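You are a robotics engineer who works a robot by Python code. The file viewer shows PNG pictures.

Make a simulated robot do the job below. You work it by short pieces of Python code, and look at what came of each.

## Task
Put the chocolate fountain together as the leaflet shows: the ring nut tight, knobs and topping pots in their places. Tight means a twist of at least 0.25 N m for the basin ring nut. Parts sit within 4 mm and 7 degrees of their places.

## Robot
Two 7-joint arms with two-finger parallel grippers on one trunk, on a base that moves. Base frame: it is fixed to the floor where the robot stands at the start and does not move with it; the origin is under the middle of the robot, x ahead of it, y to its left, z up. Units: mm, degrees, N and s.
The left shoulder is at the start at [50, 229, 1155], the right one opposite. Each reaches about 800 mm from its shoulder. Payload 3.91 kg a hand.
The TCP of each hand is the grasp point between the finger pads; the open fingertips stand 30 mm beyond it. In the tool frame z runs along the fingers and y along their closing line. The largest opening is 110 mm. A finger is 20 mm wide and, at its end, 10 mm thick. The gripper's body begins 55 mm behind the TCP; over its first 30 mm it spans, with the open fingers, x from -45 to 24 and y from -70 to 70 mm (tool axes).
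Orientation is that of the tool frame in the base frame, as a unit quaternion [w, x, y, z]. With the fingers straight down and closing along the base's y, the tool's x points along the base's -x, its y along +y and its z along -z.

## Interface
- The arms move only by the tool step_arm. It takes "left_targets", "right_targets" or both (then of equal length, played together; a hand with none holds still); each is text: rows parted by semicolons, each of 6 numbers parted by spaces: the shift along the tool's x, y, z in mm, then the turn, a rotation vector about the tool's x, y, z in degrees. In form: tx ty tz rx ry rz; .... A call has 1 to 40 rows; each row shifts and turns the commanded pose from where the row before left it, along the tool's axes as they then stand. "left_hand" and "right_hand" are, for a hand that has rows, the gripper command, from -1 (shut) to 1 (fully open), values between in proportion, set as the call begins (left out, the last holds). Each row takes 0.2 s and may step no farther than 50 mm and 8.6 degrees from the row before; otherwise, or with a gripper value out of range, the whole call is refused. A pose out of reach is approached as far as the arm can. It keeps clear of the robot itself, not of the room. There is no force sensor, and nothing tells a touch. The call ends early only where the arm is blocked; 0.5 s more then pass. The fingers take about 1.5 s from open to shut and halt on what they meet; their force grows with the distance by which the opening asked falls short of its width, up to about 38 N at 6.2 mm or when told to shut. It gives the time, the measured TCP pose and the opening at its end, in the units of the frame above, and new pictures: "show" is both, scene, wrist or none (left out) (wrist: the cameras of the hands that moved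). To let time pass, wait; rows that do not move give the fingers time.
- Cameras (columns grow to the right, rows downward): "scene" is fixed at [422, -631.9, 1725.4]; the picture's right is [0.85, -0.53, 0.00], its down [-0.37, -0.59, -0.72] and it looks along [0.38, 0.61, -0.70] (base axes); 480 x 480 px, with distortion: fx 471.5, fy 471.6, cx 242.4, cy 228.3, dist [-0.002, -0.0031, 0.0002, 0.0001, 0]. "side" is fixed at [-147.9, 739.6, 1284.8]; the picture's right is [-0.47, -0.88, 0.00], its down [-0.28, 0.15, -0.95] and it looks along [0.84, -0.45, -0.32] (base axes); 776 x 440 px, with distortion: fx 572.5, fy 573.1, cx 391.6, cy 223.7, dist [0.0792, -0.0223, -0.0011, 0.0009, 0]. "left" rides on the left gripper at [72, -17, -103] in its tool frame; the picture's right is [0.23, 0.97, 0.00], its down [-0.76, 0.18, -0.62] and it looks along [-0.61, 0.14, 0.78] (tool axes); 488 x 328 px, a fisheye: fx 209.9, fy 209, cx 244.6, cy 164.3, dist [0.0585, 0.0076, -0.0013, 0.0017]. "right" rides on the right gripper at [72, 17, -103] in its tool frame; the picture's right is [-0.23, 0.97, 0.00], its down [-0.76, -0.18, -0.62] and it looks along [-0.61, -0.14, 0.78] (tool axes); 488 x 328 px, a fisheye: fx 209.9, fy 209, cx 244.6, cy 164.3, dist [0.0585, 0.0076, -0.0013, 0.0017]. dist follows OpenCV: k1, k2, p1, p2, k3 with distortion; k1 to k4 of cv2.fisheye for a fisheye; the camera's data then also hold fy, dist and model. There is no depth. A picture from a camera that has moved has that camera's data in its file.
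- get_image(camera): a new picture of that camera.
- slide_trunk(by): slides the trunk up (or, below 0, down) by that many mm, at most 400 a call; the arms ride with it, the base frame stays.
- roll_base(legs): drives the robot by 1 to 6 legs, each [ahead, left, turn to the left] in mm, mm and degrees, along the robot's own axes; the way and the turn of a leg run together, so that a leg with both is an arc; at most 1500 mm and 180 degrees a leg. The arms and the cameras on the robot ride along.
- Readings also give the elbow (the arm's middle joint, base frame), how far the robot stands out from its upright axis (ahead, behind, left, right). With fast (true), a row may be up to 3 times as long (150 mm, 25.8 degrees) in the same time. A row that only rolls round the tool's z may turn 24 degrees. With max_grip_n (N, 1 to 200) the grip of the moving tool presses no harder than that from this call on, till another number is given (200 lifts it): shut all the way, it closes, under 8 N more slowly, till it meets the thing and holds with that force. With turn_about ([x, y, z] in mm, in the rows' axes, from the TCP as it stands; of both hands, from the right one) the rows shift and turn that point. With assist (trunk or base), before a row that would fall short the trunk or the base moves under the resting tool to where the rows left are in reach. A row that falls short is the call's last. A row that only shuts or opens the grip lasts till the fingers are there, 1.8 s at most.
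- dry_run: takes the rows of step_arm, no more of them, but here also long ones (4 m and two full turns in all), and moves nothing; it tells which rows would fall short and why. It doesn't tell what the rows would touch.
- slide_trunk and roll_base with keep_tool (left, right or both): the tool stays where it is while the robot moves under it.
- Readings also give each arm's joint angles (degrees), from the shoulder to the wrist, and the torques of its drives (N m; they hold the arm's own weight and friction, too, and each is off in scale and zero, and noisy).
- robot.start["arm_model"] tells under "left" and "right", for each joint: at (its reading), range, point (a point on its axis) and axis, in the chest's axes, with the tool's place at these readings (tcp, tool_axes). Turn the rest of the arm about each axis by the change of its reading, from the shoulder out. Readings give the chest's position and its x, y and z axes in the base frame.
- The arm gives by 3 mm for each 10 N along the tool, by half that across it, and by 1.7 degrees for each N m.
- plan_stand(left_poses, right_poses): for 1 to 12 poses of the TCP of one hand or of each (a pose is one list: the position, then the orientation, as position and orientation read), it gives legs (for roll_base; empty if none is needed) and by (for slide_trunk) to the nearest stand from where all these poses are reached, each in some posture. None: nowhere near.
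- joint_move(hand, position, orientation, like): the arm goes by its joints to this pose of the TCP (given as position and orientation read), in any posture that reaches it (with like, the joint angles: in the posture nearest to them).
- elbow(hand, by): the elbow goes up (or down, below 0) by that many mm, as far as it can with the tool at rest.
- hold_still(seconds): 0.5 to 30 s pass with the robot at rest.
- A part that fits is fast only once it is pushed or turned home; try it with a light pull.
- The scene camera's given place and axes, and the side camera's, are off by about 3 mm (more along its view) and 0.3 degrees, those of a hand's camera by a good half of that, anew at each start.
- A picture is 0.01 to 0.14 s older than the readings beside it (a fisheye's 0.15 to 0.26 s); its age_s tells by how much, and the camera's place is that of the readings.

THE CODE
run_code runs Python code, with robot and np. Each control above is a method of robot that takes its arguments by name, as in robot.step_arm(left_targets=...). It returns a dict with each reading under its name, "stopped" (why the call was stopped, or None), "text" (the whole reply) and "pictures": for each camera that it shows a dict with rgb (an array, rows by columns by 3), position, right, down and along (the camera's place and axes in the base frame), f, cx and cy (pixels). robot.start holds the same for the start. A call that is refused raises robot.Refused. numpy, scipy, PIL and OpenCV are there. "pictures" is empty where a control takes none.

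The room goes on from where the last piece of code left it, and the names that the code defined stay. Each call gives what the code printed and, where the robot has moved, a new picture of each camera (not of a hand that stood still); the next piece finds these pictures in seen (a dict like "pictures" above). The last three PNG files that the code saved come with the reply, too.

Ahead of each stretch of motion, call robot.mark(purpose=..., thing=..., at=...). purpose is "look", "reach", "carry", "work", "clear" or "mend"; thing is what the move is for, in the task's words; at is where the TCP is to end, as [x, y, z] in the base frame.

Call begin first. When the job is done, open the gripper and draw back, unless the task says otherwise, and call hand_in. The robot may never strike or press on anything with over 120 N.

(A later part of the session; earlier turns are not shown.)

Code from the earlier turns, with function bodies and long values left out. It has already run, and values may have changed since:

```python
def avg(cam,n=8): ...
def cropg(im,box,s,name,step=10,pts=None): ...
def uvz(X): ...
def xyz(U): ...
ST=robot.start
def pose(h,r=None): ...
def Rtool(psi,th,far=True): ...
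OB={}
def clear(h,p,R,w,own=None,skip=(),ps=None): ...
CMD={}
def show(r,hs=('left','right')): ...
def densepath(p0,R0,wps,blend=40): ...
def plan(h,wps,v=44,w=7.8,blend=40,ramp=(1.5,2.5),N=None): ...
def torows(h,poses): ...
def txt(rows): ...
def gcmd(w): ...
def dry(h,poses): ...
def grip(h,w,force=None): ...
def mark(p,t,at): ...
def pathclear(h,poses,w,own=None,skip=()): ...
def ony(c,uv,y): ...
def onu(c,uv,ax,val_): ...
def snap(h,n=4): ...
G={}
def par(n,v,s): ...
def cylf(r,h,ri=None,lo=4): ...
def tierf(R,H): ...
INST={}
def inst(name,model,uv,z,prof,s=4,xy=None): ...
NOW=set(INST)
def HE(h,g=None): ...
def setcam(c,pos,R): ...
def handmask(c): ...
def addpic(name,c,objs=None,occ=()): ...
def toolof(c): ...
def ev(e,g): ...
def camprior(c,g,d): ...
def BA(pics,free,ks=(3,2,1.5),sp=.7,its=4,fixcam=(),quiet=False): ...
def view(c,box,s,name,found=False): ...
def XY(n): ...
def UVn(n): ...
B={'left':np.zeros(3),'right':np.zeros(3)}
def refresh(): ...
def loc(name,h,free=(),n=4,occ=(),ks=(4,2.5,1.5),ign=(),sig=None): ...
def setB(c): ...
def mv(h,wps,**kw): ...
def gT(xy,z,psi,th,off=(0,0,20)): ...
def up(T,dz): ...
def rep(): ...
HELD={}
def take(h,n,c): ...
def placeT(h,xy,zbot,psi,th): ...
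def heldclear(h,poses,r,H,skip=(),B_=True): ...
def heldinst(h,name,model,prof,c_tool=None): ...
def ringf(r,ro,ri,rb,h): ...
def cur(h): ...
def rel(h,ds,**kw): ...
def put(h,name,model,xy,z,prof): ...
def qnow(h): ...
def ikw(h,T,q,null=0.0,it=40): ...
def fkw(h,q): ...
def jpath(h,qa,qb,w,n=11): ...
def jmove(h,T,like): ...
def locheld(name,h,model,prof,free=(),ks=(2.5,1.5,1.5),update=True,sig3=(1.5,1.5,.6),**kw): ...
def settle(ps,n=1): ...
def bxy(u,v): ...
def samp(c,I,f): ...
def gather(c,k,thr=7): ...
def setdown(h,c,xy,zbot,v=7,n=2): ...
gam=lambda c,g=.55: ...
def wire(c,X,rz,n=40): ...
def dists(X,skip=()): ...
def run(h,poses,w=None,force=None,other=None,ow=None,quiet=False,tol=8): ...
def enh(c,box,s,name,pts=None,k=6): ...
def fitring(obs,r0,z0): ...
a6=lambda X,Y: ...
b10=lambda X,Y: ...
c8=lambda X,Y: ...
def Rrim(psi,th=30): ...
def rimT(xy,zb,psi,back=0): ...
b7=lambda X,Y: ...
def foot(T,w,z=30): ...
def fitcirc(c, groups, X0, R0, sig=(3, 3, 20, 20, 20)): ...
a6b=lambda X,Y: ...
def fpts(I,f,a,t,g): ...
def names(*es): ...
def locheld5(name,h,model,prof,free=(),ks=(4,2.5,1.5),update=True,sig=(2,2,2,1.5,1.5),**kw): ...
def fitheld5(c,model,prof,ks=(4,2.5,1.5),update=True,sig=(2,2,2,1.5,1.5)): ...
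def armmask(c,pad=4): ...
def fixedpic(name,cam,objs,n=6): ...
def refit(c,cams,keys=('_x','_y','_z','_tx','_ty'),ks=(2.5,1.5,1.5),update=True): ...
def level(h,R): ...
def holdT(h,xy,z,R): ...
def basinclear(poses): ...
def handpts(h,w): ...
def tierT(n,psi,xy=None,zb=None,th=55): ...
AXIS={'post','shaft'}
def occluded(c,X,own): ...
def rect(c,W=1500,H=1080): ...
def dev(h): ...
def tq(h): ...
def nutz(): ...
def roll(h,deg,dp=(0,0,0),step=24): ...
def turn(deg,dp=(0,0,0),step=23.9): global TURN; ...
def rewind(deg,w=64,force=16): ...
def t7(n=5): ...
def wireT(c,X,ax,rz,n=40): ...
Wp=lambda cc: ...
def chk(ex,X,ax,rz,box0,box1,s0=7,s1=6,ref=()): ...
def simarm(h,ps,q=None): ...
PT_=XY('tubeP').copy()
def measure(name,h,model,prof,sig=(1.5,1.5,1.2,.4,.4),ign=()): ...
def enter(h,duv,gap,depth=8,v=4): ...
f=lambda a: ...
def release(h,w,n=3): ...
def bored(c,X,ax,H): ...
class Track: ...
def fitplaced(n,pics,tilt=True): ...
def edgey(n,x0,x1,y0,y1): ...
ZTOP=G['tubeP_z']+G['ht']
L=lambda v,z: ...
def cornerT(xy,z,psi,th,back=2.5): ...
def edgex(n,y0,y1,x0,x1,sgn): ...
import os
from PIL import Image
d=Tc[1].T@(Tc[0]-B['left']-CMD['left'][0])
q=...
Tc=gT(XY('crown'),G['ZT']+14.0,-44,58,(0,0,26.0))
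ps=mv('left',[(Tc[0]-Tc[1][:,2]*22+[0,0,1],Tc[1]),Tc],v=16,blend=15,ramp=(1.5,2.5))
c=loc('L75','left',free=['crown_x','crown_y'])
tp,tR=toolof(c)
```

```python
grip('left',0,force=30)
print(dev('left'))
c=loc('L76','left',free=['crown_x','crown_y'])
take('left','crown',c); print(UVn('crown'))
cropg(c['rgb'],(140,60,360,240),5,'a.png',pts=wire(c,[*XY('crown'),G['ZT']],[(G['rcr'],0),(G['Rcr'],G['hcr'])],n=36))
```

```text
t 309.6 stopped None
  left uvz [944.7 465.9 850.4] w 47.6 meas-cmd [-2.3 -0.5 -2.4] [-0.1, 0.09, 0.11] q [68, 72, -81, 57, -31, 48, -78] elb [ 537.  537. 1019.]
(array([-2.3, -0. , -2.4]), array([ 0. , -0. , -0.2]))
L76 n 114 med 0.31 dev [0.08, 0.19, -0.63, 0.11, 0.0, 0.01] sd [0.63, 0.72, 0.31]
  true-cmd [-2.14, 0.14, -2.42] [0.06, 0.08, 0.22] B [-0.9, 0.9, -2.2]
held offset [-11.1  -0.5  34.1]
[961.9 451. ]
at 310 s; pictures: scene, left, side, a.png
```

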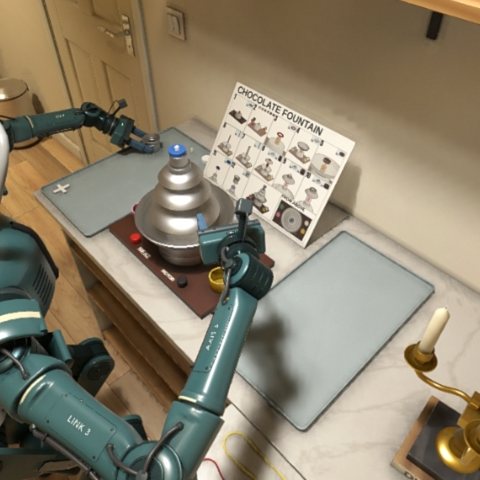

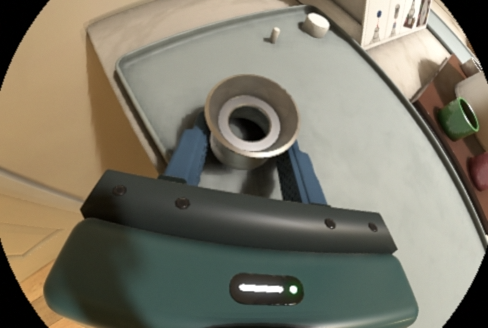

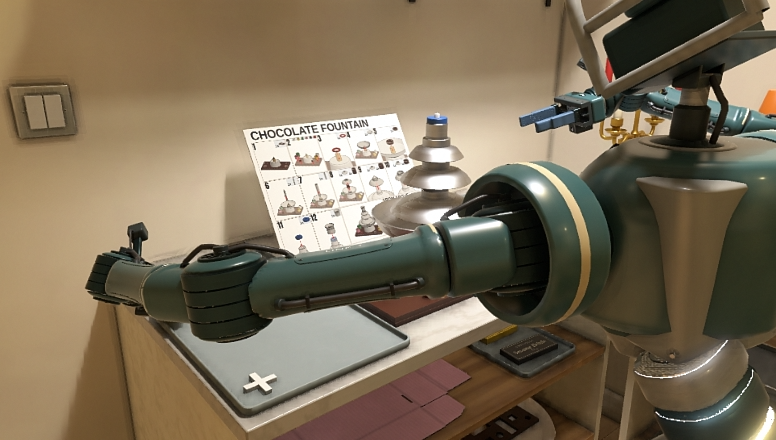

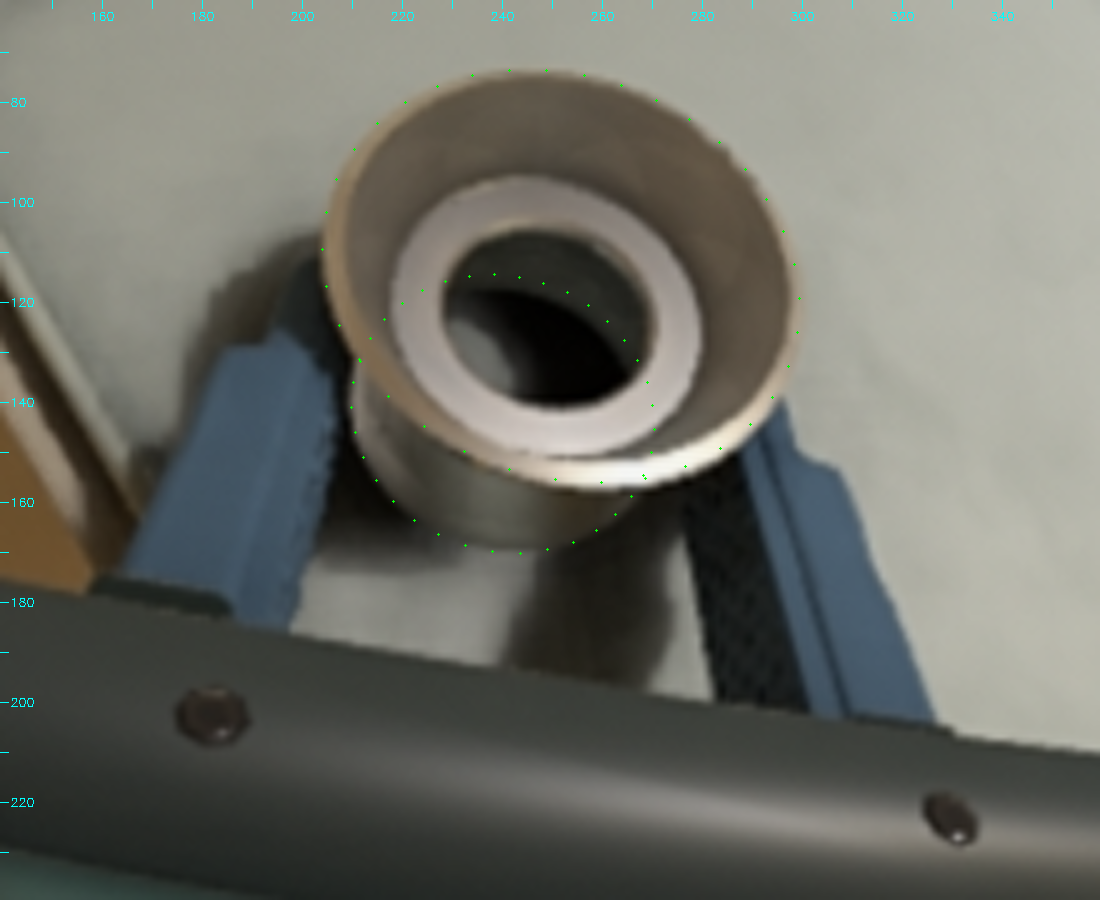

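```python
B['left']=np.array([0.0,0.0,-2.2])
h='left'
R0=CMD[h][1]
Rp=level(h,Rtool(-53,58))
Rm=level(h,Rtool(-49,58))
p0=CMD[h][0]+B[h]
X=lambda u,v: xyz([u,v,0])[:2]
wps=[(p0+[0,0,70],R0),holdT(h,X(850,235),1105,Rm),holdT(h,X(785,75),1168,Rp),holdT(h,PT_,1166,Rp),holdT(h,PT_,1138,Rp)]
ps=mv(h,wps,v=40,blend=22,ramp=(2.5,4))
print(len(ps))
hc=heldclear(h,ps,25,43)
for (p,R),k in zip(ps,hc): print(np.round(uvz(p+B[h]+R@HELD[h]['o']),1),k,clear(h,p+B[h],R,48))
print(dry(h,ps)); print(simarm(h,ps)[::4],simarm(h,ps)[-1])
print({k:OB[k][1] for k in ['augerP','blueP','tubeP','tierSP']})
```

```text
20
[964.  450.3 830.8] (6.8, 'tray', 0) (12.31238973781974, 'fin-rim')
[964.  450.3 854.1] (29.6, 'rim', 1) (31.05465430324103, 'fin-rim')
[961.8 446.2 892.3] (63.7, 'rim', 2) (66.15830957649717, 'fin-rim')
[949.4 422.7 920.3] (96.3, 'tray', 3) (101.69875268234195, 'fin-rim')
[935.6 396.7 945.9] (121.9, 'tray', 4) (137.11673716361955, 'fin-rim')
[921.9 370.7 971.4] (122.0, 'leaflet', 5) (144.45198385446776, 'fin-leaflet')
[908.1 344.7 997. ] (129.0, 'leaflet', 6) (137.18711722266437, 'fin-leaflet')
[ 894.3  318.7 1022.6] (153.7, 'leaflet', 7) (157.4205884823501, 'fin-leaflet')
[ 880.6  292.7 1048.2] (178.5, 'basinP', 8) (176.66130231775549, 'fin-basinP')
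[ 866.8  266.7 1073.8] (172.1, 'basinP', 9) (171.6610705029079, 'fin-basinP')
[ 853.   240.2 1098.8] (164.7, 'tierSP', 10) (161.48197837484696, 'fin-tierSP')
[ 839.   208.  1115.6] (136.1, 'tierSP', 11) (134.80737674939667, 'fin-tierSP')
[ 825.2  174.  1129. ] (110.3, 'tierSP', 12) (110.65696180681743, 'fin-tierSP')
[ 811.4  140.  1142.4] (85.5, 'blueP', 13) (83.39387776604939, 'fin-blueP')
[ 797.6  105.9 1155.8] (54.7, 'blueP', 14) (57.100732552569404, 'fin-blueP')
[ 784.2   70.9 1166.5] (35.5, 'augerP', 15) (42.58750498513449, 'fin-augerP')
[ 774.7   38.4 1166.7] (24.7, 'augerP', 16) (30.473249195704458, 'fin-augerP')
[ 769.    18.3 1157.3] (24.5, 'augerP', 17) (26.430047121609405, 'fin-augerP')
[ 768.7   17.3 1142.9] (13.9, 'blueP', 18) (16.85699650111066, 'fin-blueP')
[ 768.7   17.3 1138. ] (9.3, 'blueP', 19) (12.191003493361231, 'fin-blueP')
every row is in reach
[([71, 72, -81, 57, -33, 49, -76], np.float64(0.0), 555), ([87, 80, -82, 78, -51, 50, -50], np.float64(0.0), 499), ([100, 80, -78, 98, -68, 55, -19], np.float64(0.0), 429), ([111, 68, -75, 107, -77, 62, 7], np.float64(0.0), 393), ([118, 48, -76, 109, -86, 63, 30], np.float64(0.0), 388)] ([116, 46, -78, 113, -91, 60, 35], np.float64(0.0), 372)
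{'augerP': [(5, 1120, 1142)], 'blueP': [(19, 1121.3, 1129.6)], 'tubeP': [(20, 923, np.float64(1120.0564742454762))], 'tierSP': [(25.5, 1061.0, 1097.0), (32.125, 1061.0, 1083.0769472961779), (38.75, 1061.0, 1078.8646400511038), (45.375, 1061.0, 1072.4691316376623), (52.0, 1061.0, 1064.3170852931055)]}
at 310 s; pictures: scene, side
```

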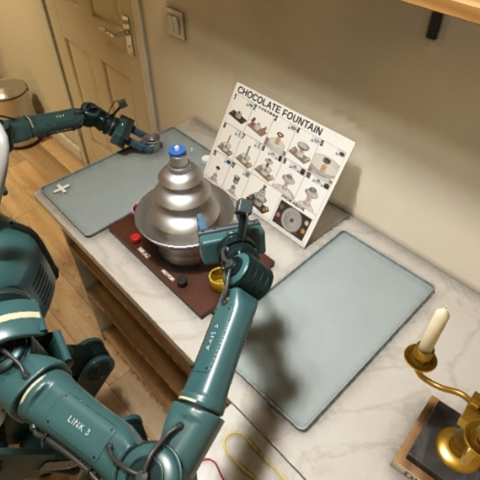

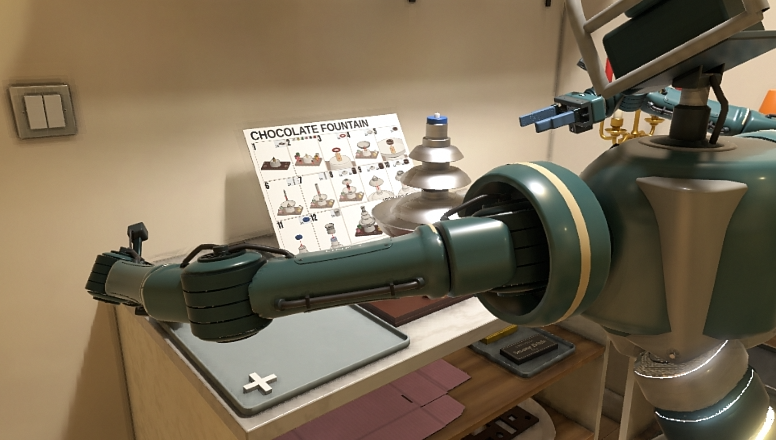

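```python
mark('carry','crown',holdT(h,PT_,1104,Rp)[0])
run(h,settle(ps,2))
print(dev(h),tq(h))
G['tubeP_z']=G['tubeP_z']+ (1122.3-ZTOP) if ZTOP<1121 else G['tubeP_z']; ZTOP=1122.3
CRP=[(24.3,0,28),(29,28,43.5)]
c,ex=measure('L77',h,'crown',CRP)
X_,ax_=c['heldX'],c['heldax']; print(uvz(X_),uvz(ax_))
rz=[(G['rcr'],0),(G['Rcr'],G['hcr'])]
cropg(c['rgb'],(140,60,360,240),5,'a.png',pts=wireT(c,X_,ax_,rz,n=36)+wire(c,[*PT_,0],[(19,1131),(4,1141)],n=24))
chk(ex,X_,ax_,rz,(150,100,210,175),(407,70,467,145),s0=12,s1=12,ref=[(19,1131),(19.5,1122.3)])
```

```text
t 314.1 stopped None
  left uvz [ 754.6   34.7 1166.7] w 47.4 meas-cmd [ 0.3 -0.6 -1.1] [-0.16, -0.1, 0.29] q [114, 46, -77, 114, -93, 61, 36] elb [ 621.  437. 1155.]
(array([ 0.2, -0.7, -1.1]), array([ 0.2,  0.2, -0.2])) [10.3 -0.8  5.5 -2.8 -0.4 -0.6 -0.1]
L77 n 44 med 0.35 dev [-0.64, 0.92, -0.42, 0.01, 0.05, 0.0] sd [0.44, 0.42, 0.65]
  true-cmd [-0.08, 0.8, -1.16] [-0.11, 0.01, 0.35] B [0.23, -0.45, -1.84]
  held at uvz [769.48, 17.16, 1139.72] lean uv deg [-0.38, 0.52] in tool [-9.94, -0.37, 34.77] was [-11.1, -0.51, 34.15] sd [0.18, 0.23, 0.23, 0.26, 0.27]
  refit uvz [769.53, 16.99, 1139.51] lean [-0.38, 0.6] in tool [-10.03, -0.31, 35.03] sd [0.18, 0.21, 0.21, 0.25, 0.27]
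  to axis uv [-0.8  0.3] (hand only [-0.8  0.2] )
[ 769.5   17.  1139.5] [-0.  0.  1.]
at 314 s; pictures: scene, left, side, a.png, b.png, c.png
```

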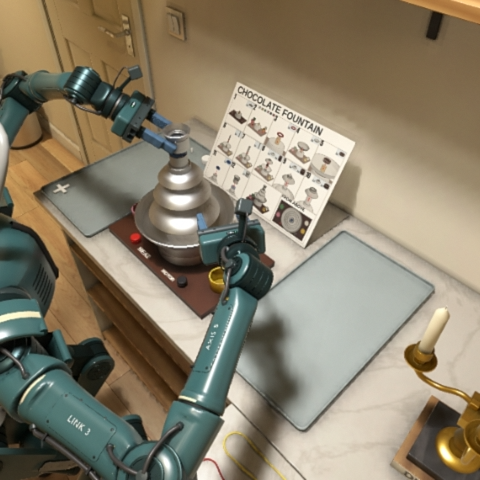

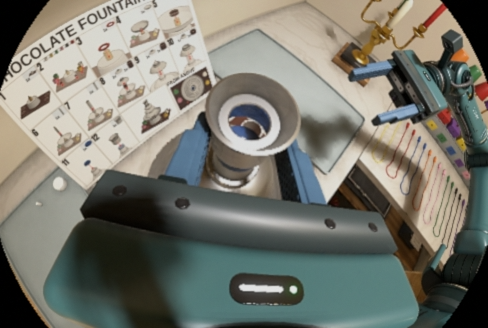

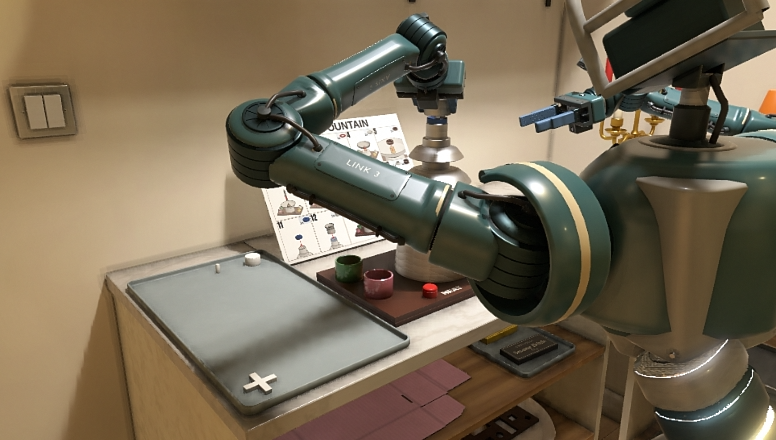

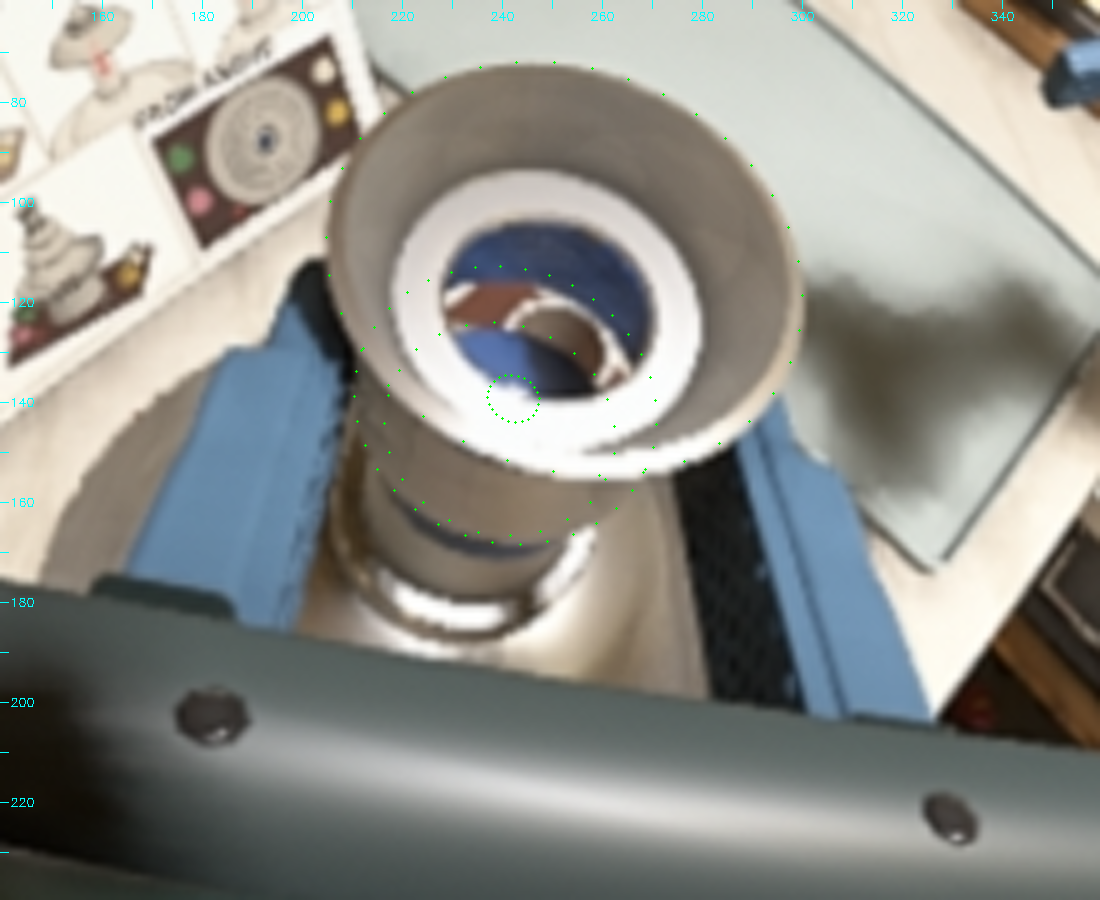

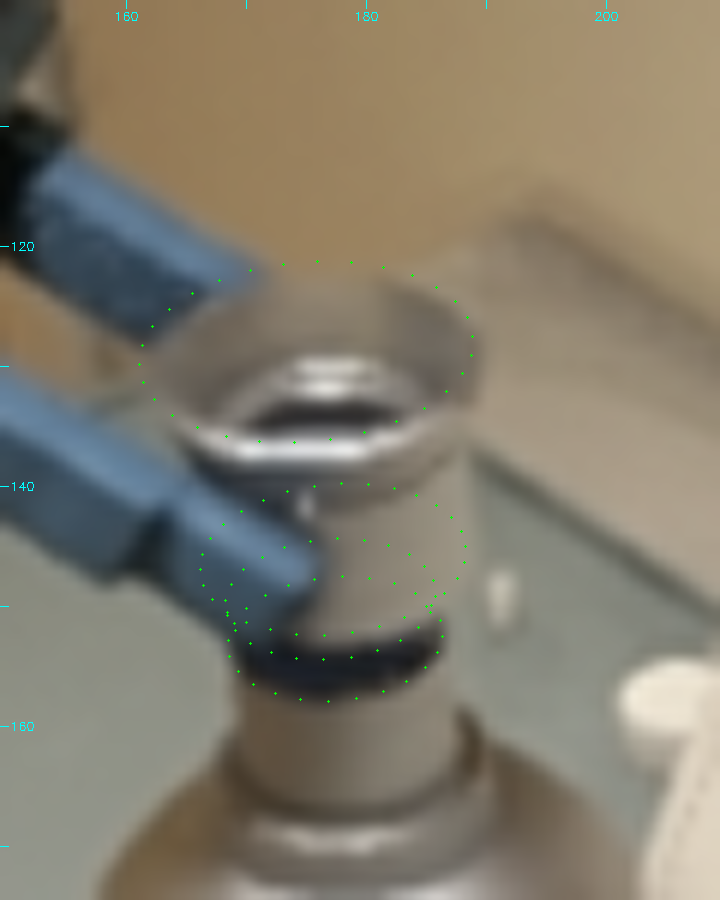

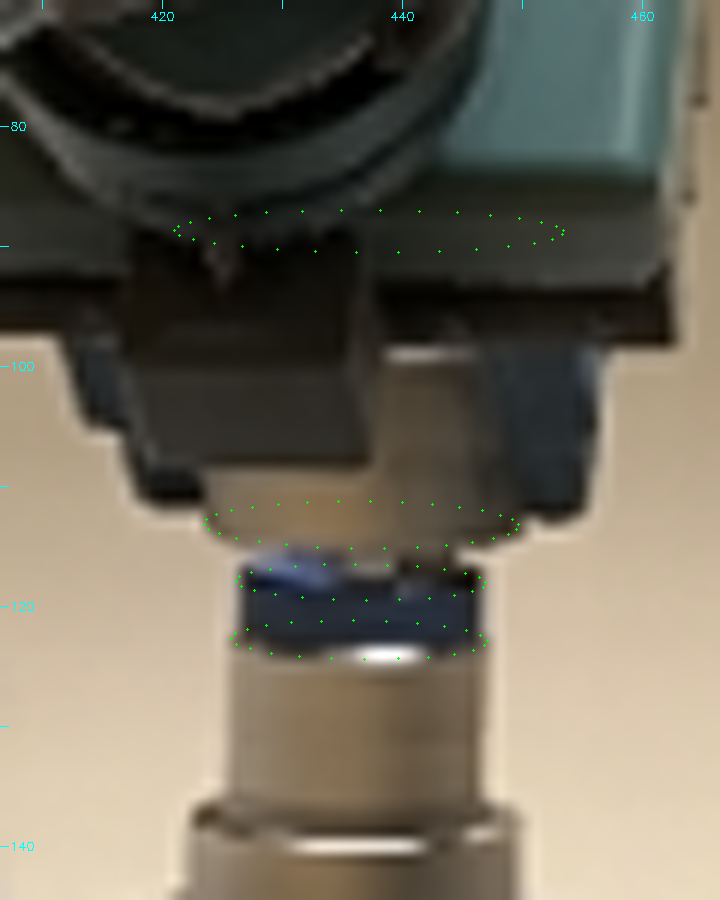

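```python
tk=Track('left',X_)
d0=dev(h)[0][2]
for dz,v in [(-13,6),(-14,6)]:
    d=tk.step(dz,v=v)
    if d>1.0: break
print(d,tk.pos()[2])
```

```text
315.2 z 1125.7 err [0.8 0.1] dev [-0.7 -0.7 -1.9] [10.  -0.6  5.5 -2.6]
316.5 z 1112.1 err [ 0.4 -1.1] dev [-1.   0.4 -1.5] [ 9.7 -0.8  5.4 -2.4]
-1.4553905280890829 1112.1145332605088
at 316 s; pictures: scene, left, side
```

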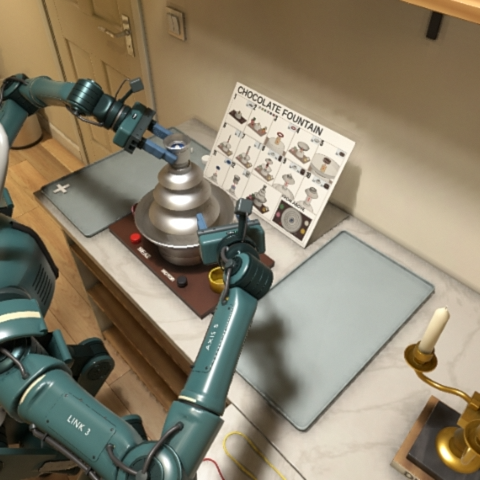

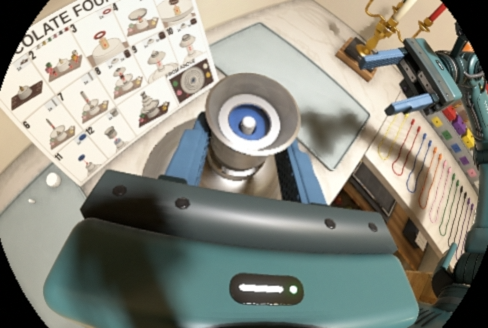

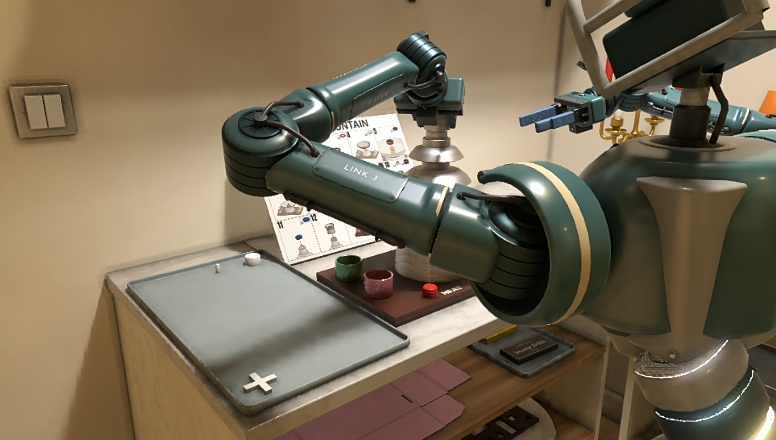

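```python
d=tk.step(-10,v=4,gain=.5)
print(d,tk.pos()[2],dev(h),tq(h))
cc=snap('left',3); cropg(cc['rgb'],(170,60,330,210),6,'a.png')
cs=avg('side',4); cropg(cs['rgb'],(407,85,467,160),12,'b.png',pts=wire(cs,[*PT_,0],[(G['rcr'],tk.pos()[2])],n=24)) if 'right' in cs else None
```

```text
317.4 z 1105.9 err [-0.5  0.2] dev [-0.3 -0.3  2.3] [ 6.3 -1.7  2.5 -0.8]
2.344609471910871 1105.9145332605087 (array([-0.3, -0.3,  2.3]), array([ 0.3,  0.4, -0.1])) [ 6.3 -1.7  2.5 -0.8  0.2  0.1 -0. ]
at 317 s; pictures: scene, left, side, a.png, b.png
```

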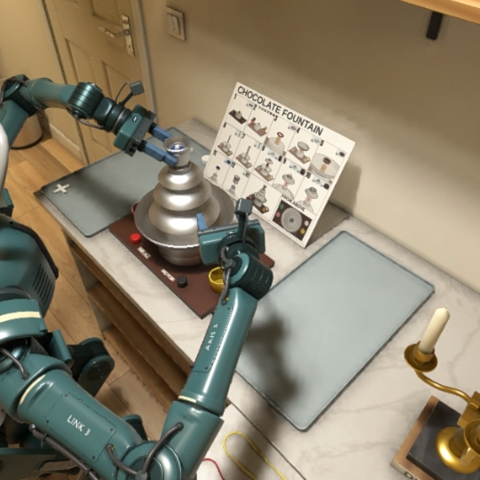

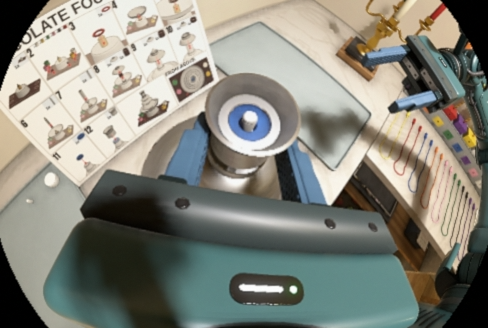

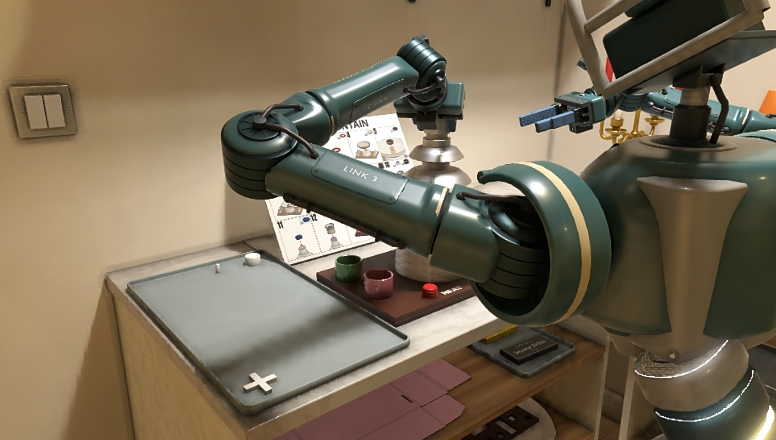

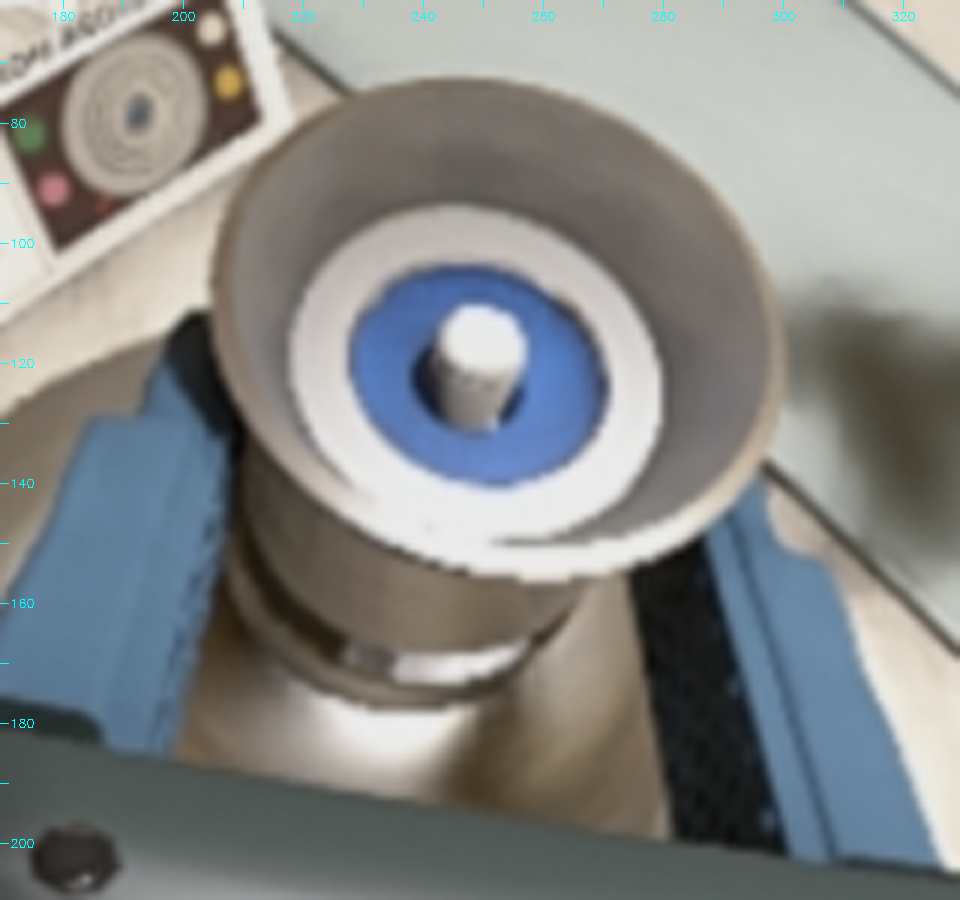

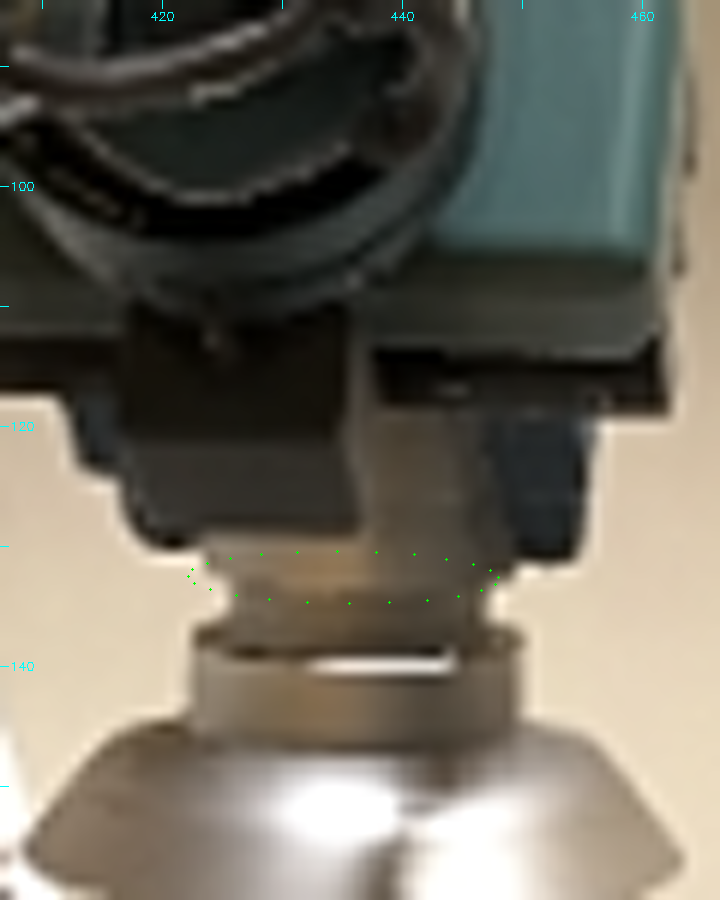

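```python
cs=avg('side',12); cn=avg('scene',12); cl=snap('left',8)
cropg(cs['rgb'],(262,185,420,268),8,'a.png')
cropg(cn['rgb'],(195,145,325,245),9,'b.png')
cropg(cl['rgb'],(60,50,225,195),7,'c.png')
```

```text
at 317 s; pictures: a.png, b.png, c.png
```

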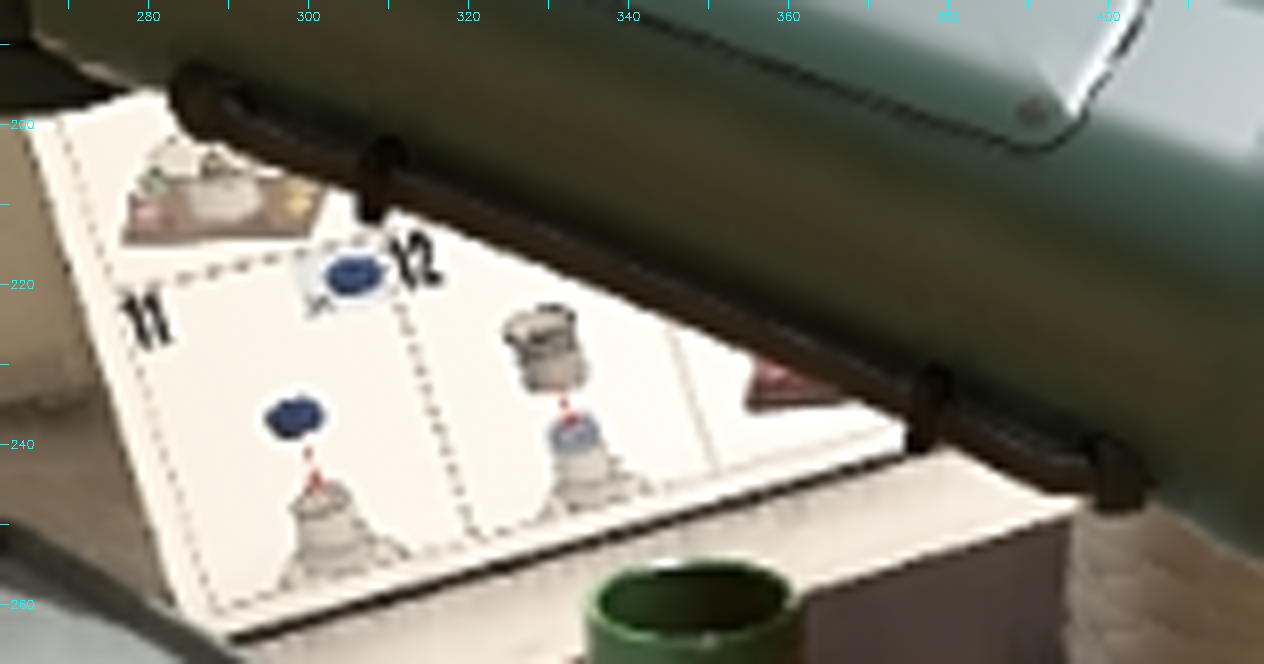

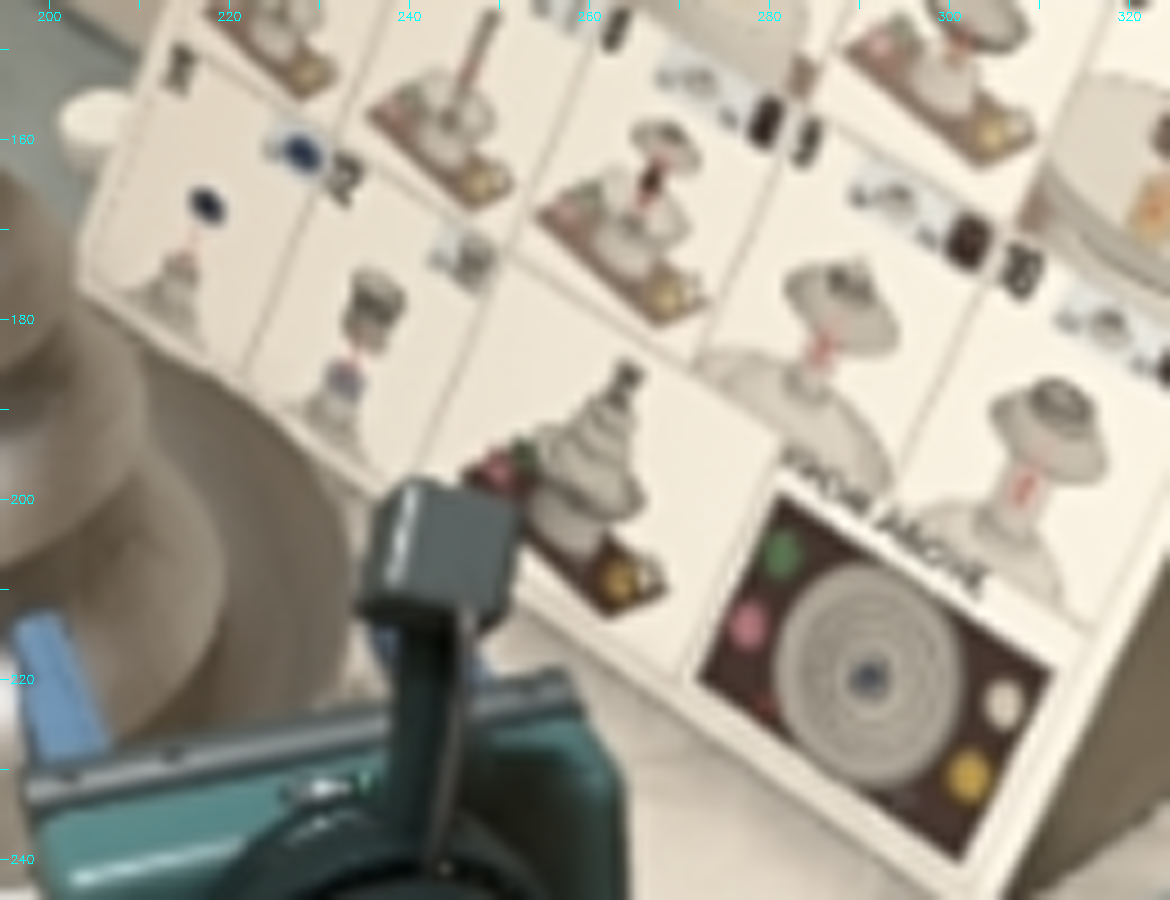

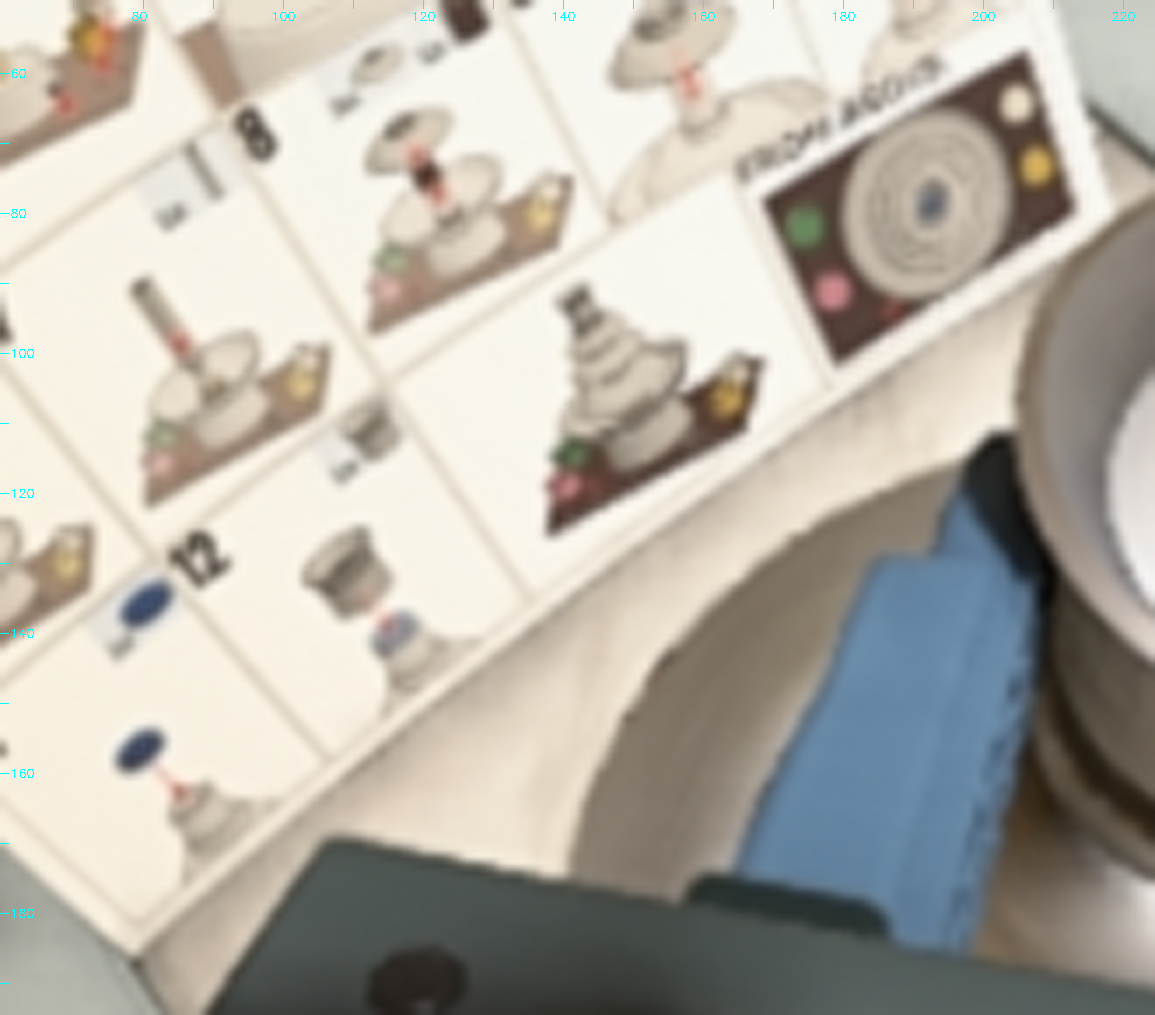

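```python
zc=tk.pos()[2]
par('crownP_z',zc,1.5)
put(h,'crownP','crown',PT_,'crownP_z',CRP); AXIS.add('crownP')
p,R=cur(h)
pe=p-R[:,2]*50
pe2=pe+xyz([-5,110,5])
Re=Rtool(-50,60)
# dry check first
CM0=CMD[h]
ps=mv(h,[(pe+[0,0,3],R),(pe2,Re)],v=36,blend=25,ramp=(2,2.5))
print(dry(h,ps),pathclear(h,[(q+B[h],R_) for q,R_ in ps],70),simarm(h,ps)[-1])
mark('clear','crown',pe2)
release(h,70,n=3)
ps=mv(h,[(pe+[0,0,3],R),(pe2,Re)],v=36,blend=25,ramp=(2,2.5))
run(h,ps)
```

```text
every row is in reach (7.0, 'fin-crownP', 0) ([115, 74, -72, 125, -78, 63, 21], np.float64(0.0), 318)
t 318.1 stopped None
  left uvz [ 755.1   34.9 1133.3] w 70.1 meas-cmd [ 0.6  0.  -0.8] [0.02, 0.1, 0.33] q [112, 48, -80, 118, -97, 58, 39] elb [ 618.  447. 1144.]
t 319.8 stopped None
  left uvz [ 723.8  178.7 1159. ] w 70.1 meas-cmd [-0.3 -0.3 -3.3] [-0.14, 0.29, -0.13] q [115, 75, -72, 126, -78, 62, 22] elb [ 522.  545. 1104.]
at 320 s; pictures: scene, left, side
```

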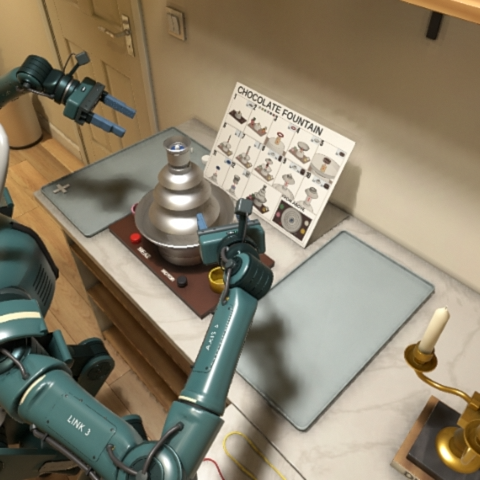

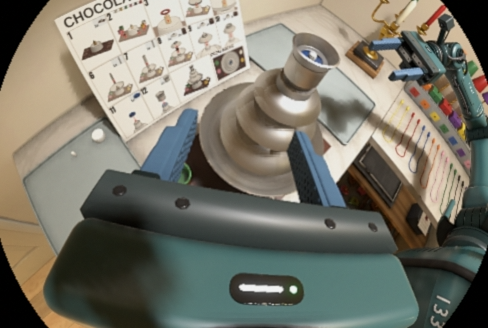

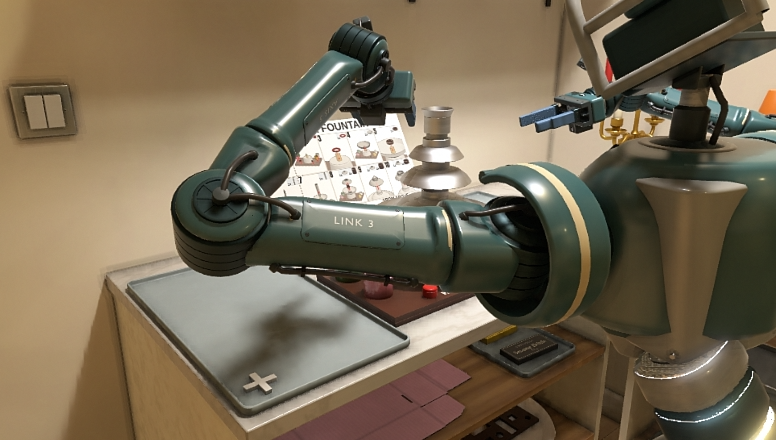

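```python
c=loc('L78','left',free=['crownP_x','crownP_y','crownP_z'])
cs=fixedpic('Sfin','scene',set(NOW),n=8); cd=fixedpic('Dfin','side',set(NOW),n=8)
fitplaced('crownP',['L78','Sfin','Dfin'])
print(G['crownP_z'],uvz(np.r_[PT_,0]))
rz=[(G['rcr'],G['crownP_z']),(G['Rcr'],G['crownP_z']+G['hcr'])]
cropg(c['rgb'],(170,15,370,205),5,'a.png')
cropg(cd['rgb'],(395,95,480,205),9,'b.png',pts=wire(cd,[*PT_,0],rz,n=24))
cropg(cs['rgb'],(100,125,285,320),5,'c.png')
```

```text
L78 n 252 med 0.28 dev [-0.86, -2.07, -0.76, -0.1, 0.08, -0.1] sd [0.49, 0.47, 0.47]
  true-cmd [-1.19, -2.43, -2.42] [-0.22, 0.39, -0.21] B [0.0, 0.0, -2.2]
crownP [768.4  17.7] {'_x': (749.99, 0.28), '_y': (167.91, 0.33), '_z': (1105.46, 0.19), '_tx': (-0.9, 0.33), '_ty': (-0.39, 0.36)}
1105.4611607020659 [768.7  17.3   0. ]
at 320 s; pictures: a.png, b.png, c.png
```

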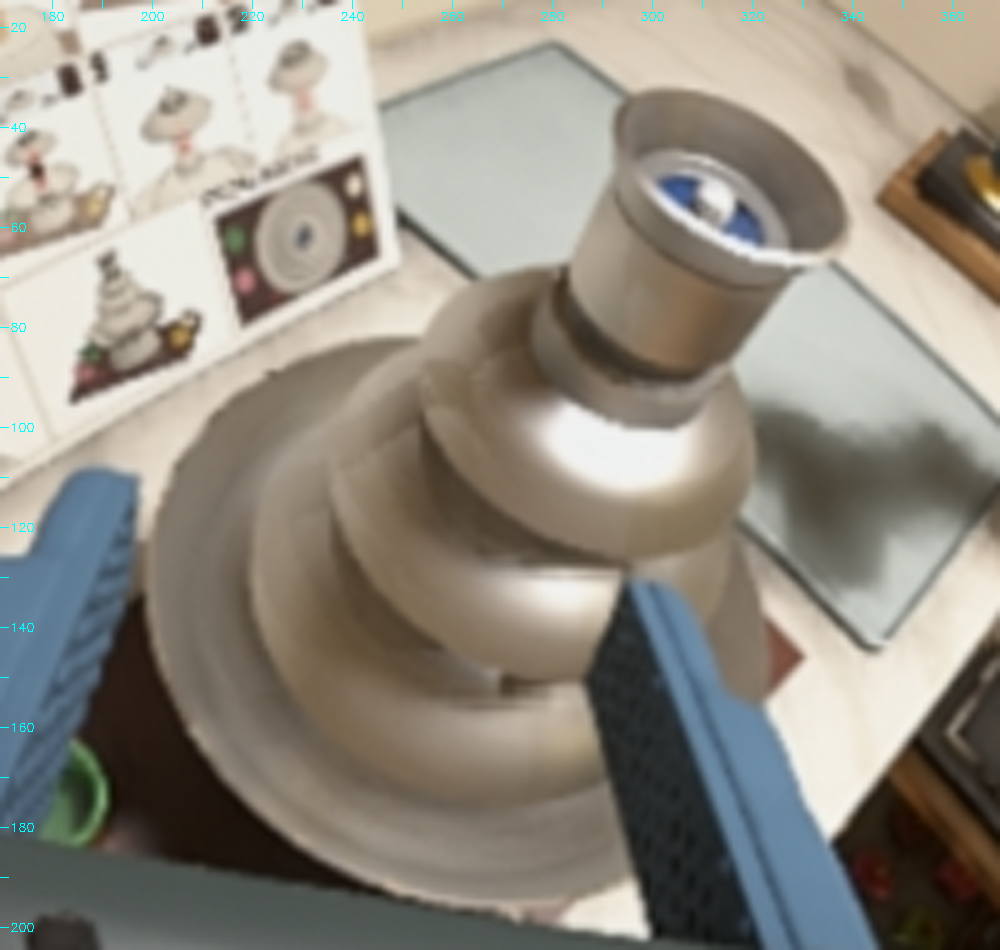

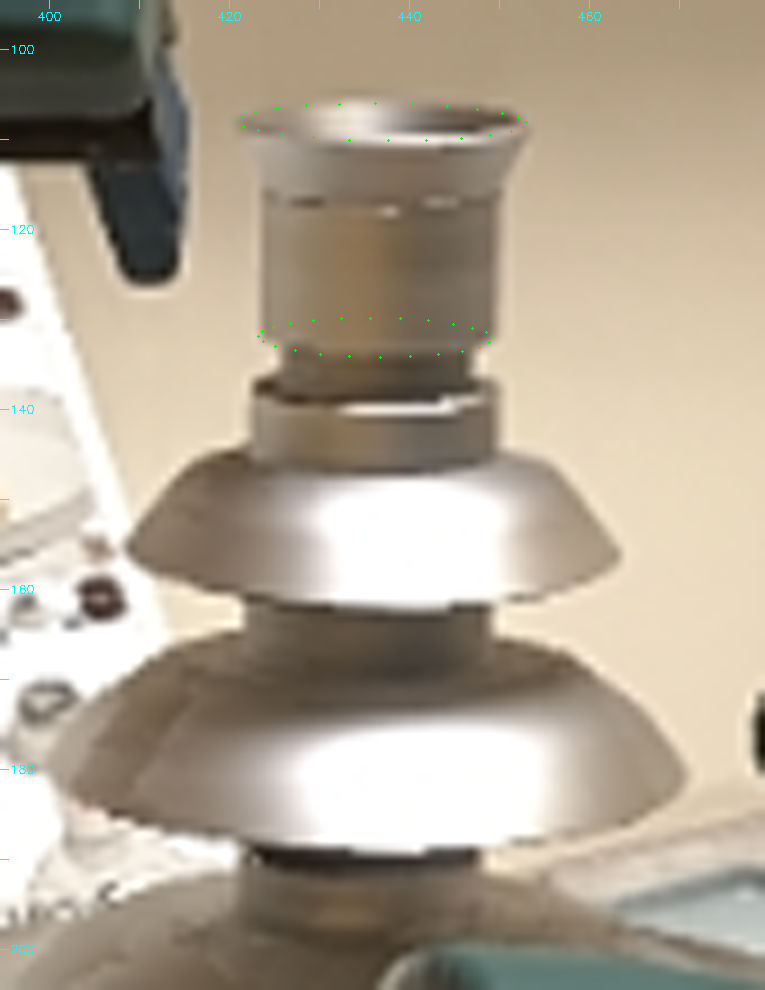

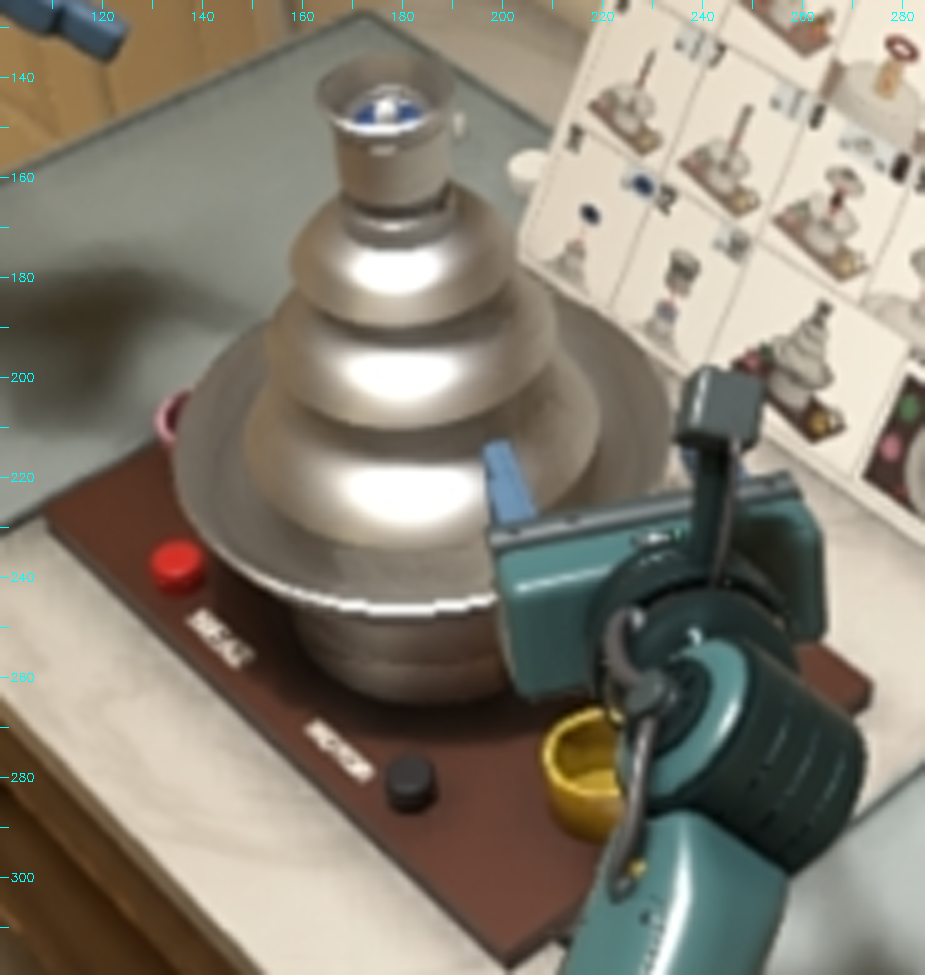

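```python
cr=loc('R59','right',free=[])
def wires(c):
    pts=[]
    for n in ['pinkP','greenP','whiteP','yellowP','blackP','redP']:
        xy,pr=OB[n]; r,a,b=pr[-1]
        pts+=wire(c,[*XY(n),0],[(r,b)],n=20)
    return pts
print({n:(UVn(n),OB[n][1]) for n in ['pinkP','greenP','whiteP','yellowP','blackP','redP']})
cropg(cr['rgb'],(90,0,400,220),4,'a.png',pts=wires(cr))
cropg(cd['rgb'],(320,240,480,330),7,'b.png',pts=wires(cd))
cropg(cs['rgb'],(100,180,285,320),6,'c.png',pts=wires(cs))
print(ST['time_s'])
```

```text
R59 n 302 med 0.29 dev [0.36, -1.29, -0.49, -0.16, -0.08, -0.04] sd [0.52, 0.43, 0.42]
  true-cmd [0.42, -1.3, -0.73] [-0.38, -0.19, -0.06] B [0.3, -0.2, -1.0]
{'pinkP': (array([738.6, 179.4]), [(25, np.float64(829.2163342117548), np.float64(873.2163342117548))]), 'greenP': (array([828.7, 179.7]), [(25, np.float64(829.2163342117548), np.float64(873.2163342117548))]), 'whiteP': (array([ 828.1, -145.1]), [(25, np.float64(828.1344586922387), np.float64(872.1344586922387))]), 'yellowP': (array([ 738.9, -142.8]), [(25, np.float64(828.6699165772543), np.float64(872.6699165772543))]), 'blackP': (array([672. , -80.1]), [(13, np.float64(838.9699165772543), np.float64(854.9699165772543))]), 'redP': (array([673.1, 116.7]), [(13, np.float64(839.1699165772543), np.float64(855.1699165772543))])}
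319.8
at 320 s; pictures: a.png, b.png, c.png
```

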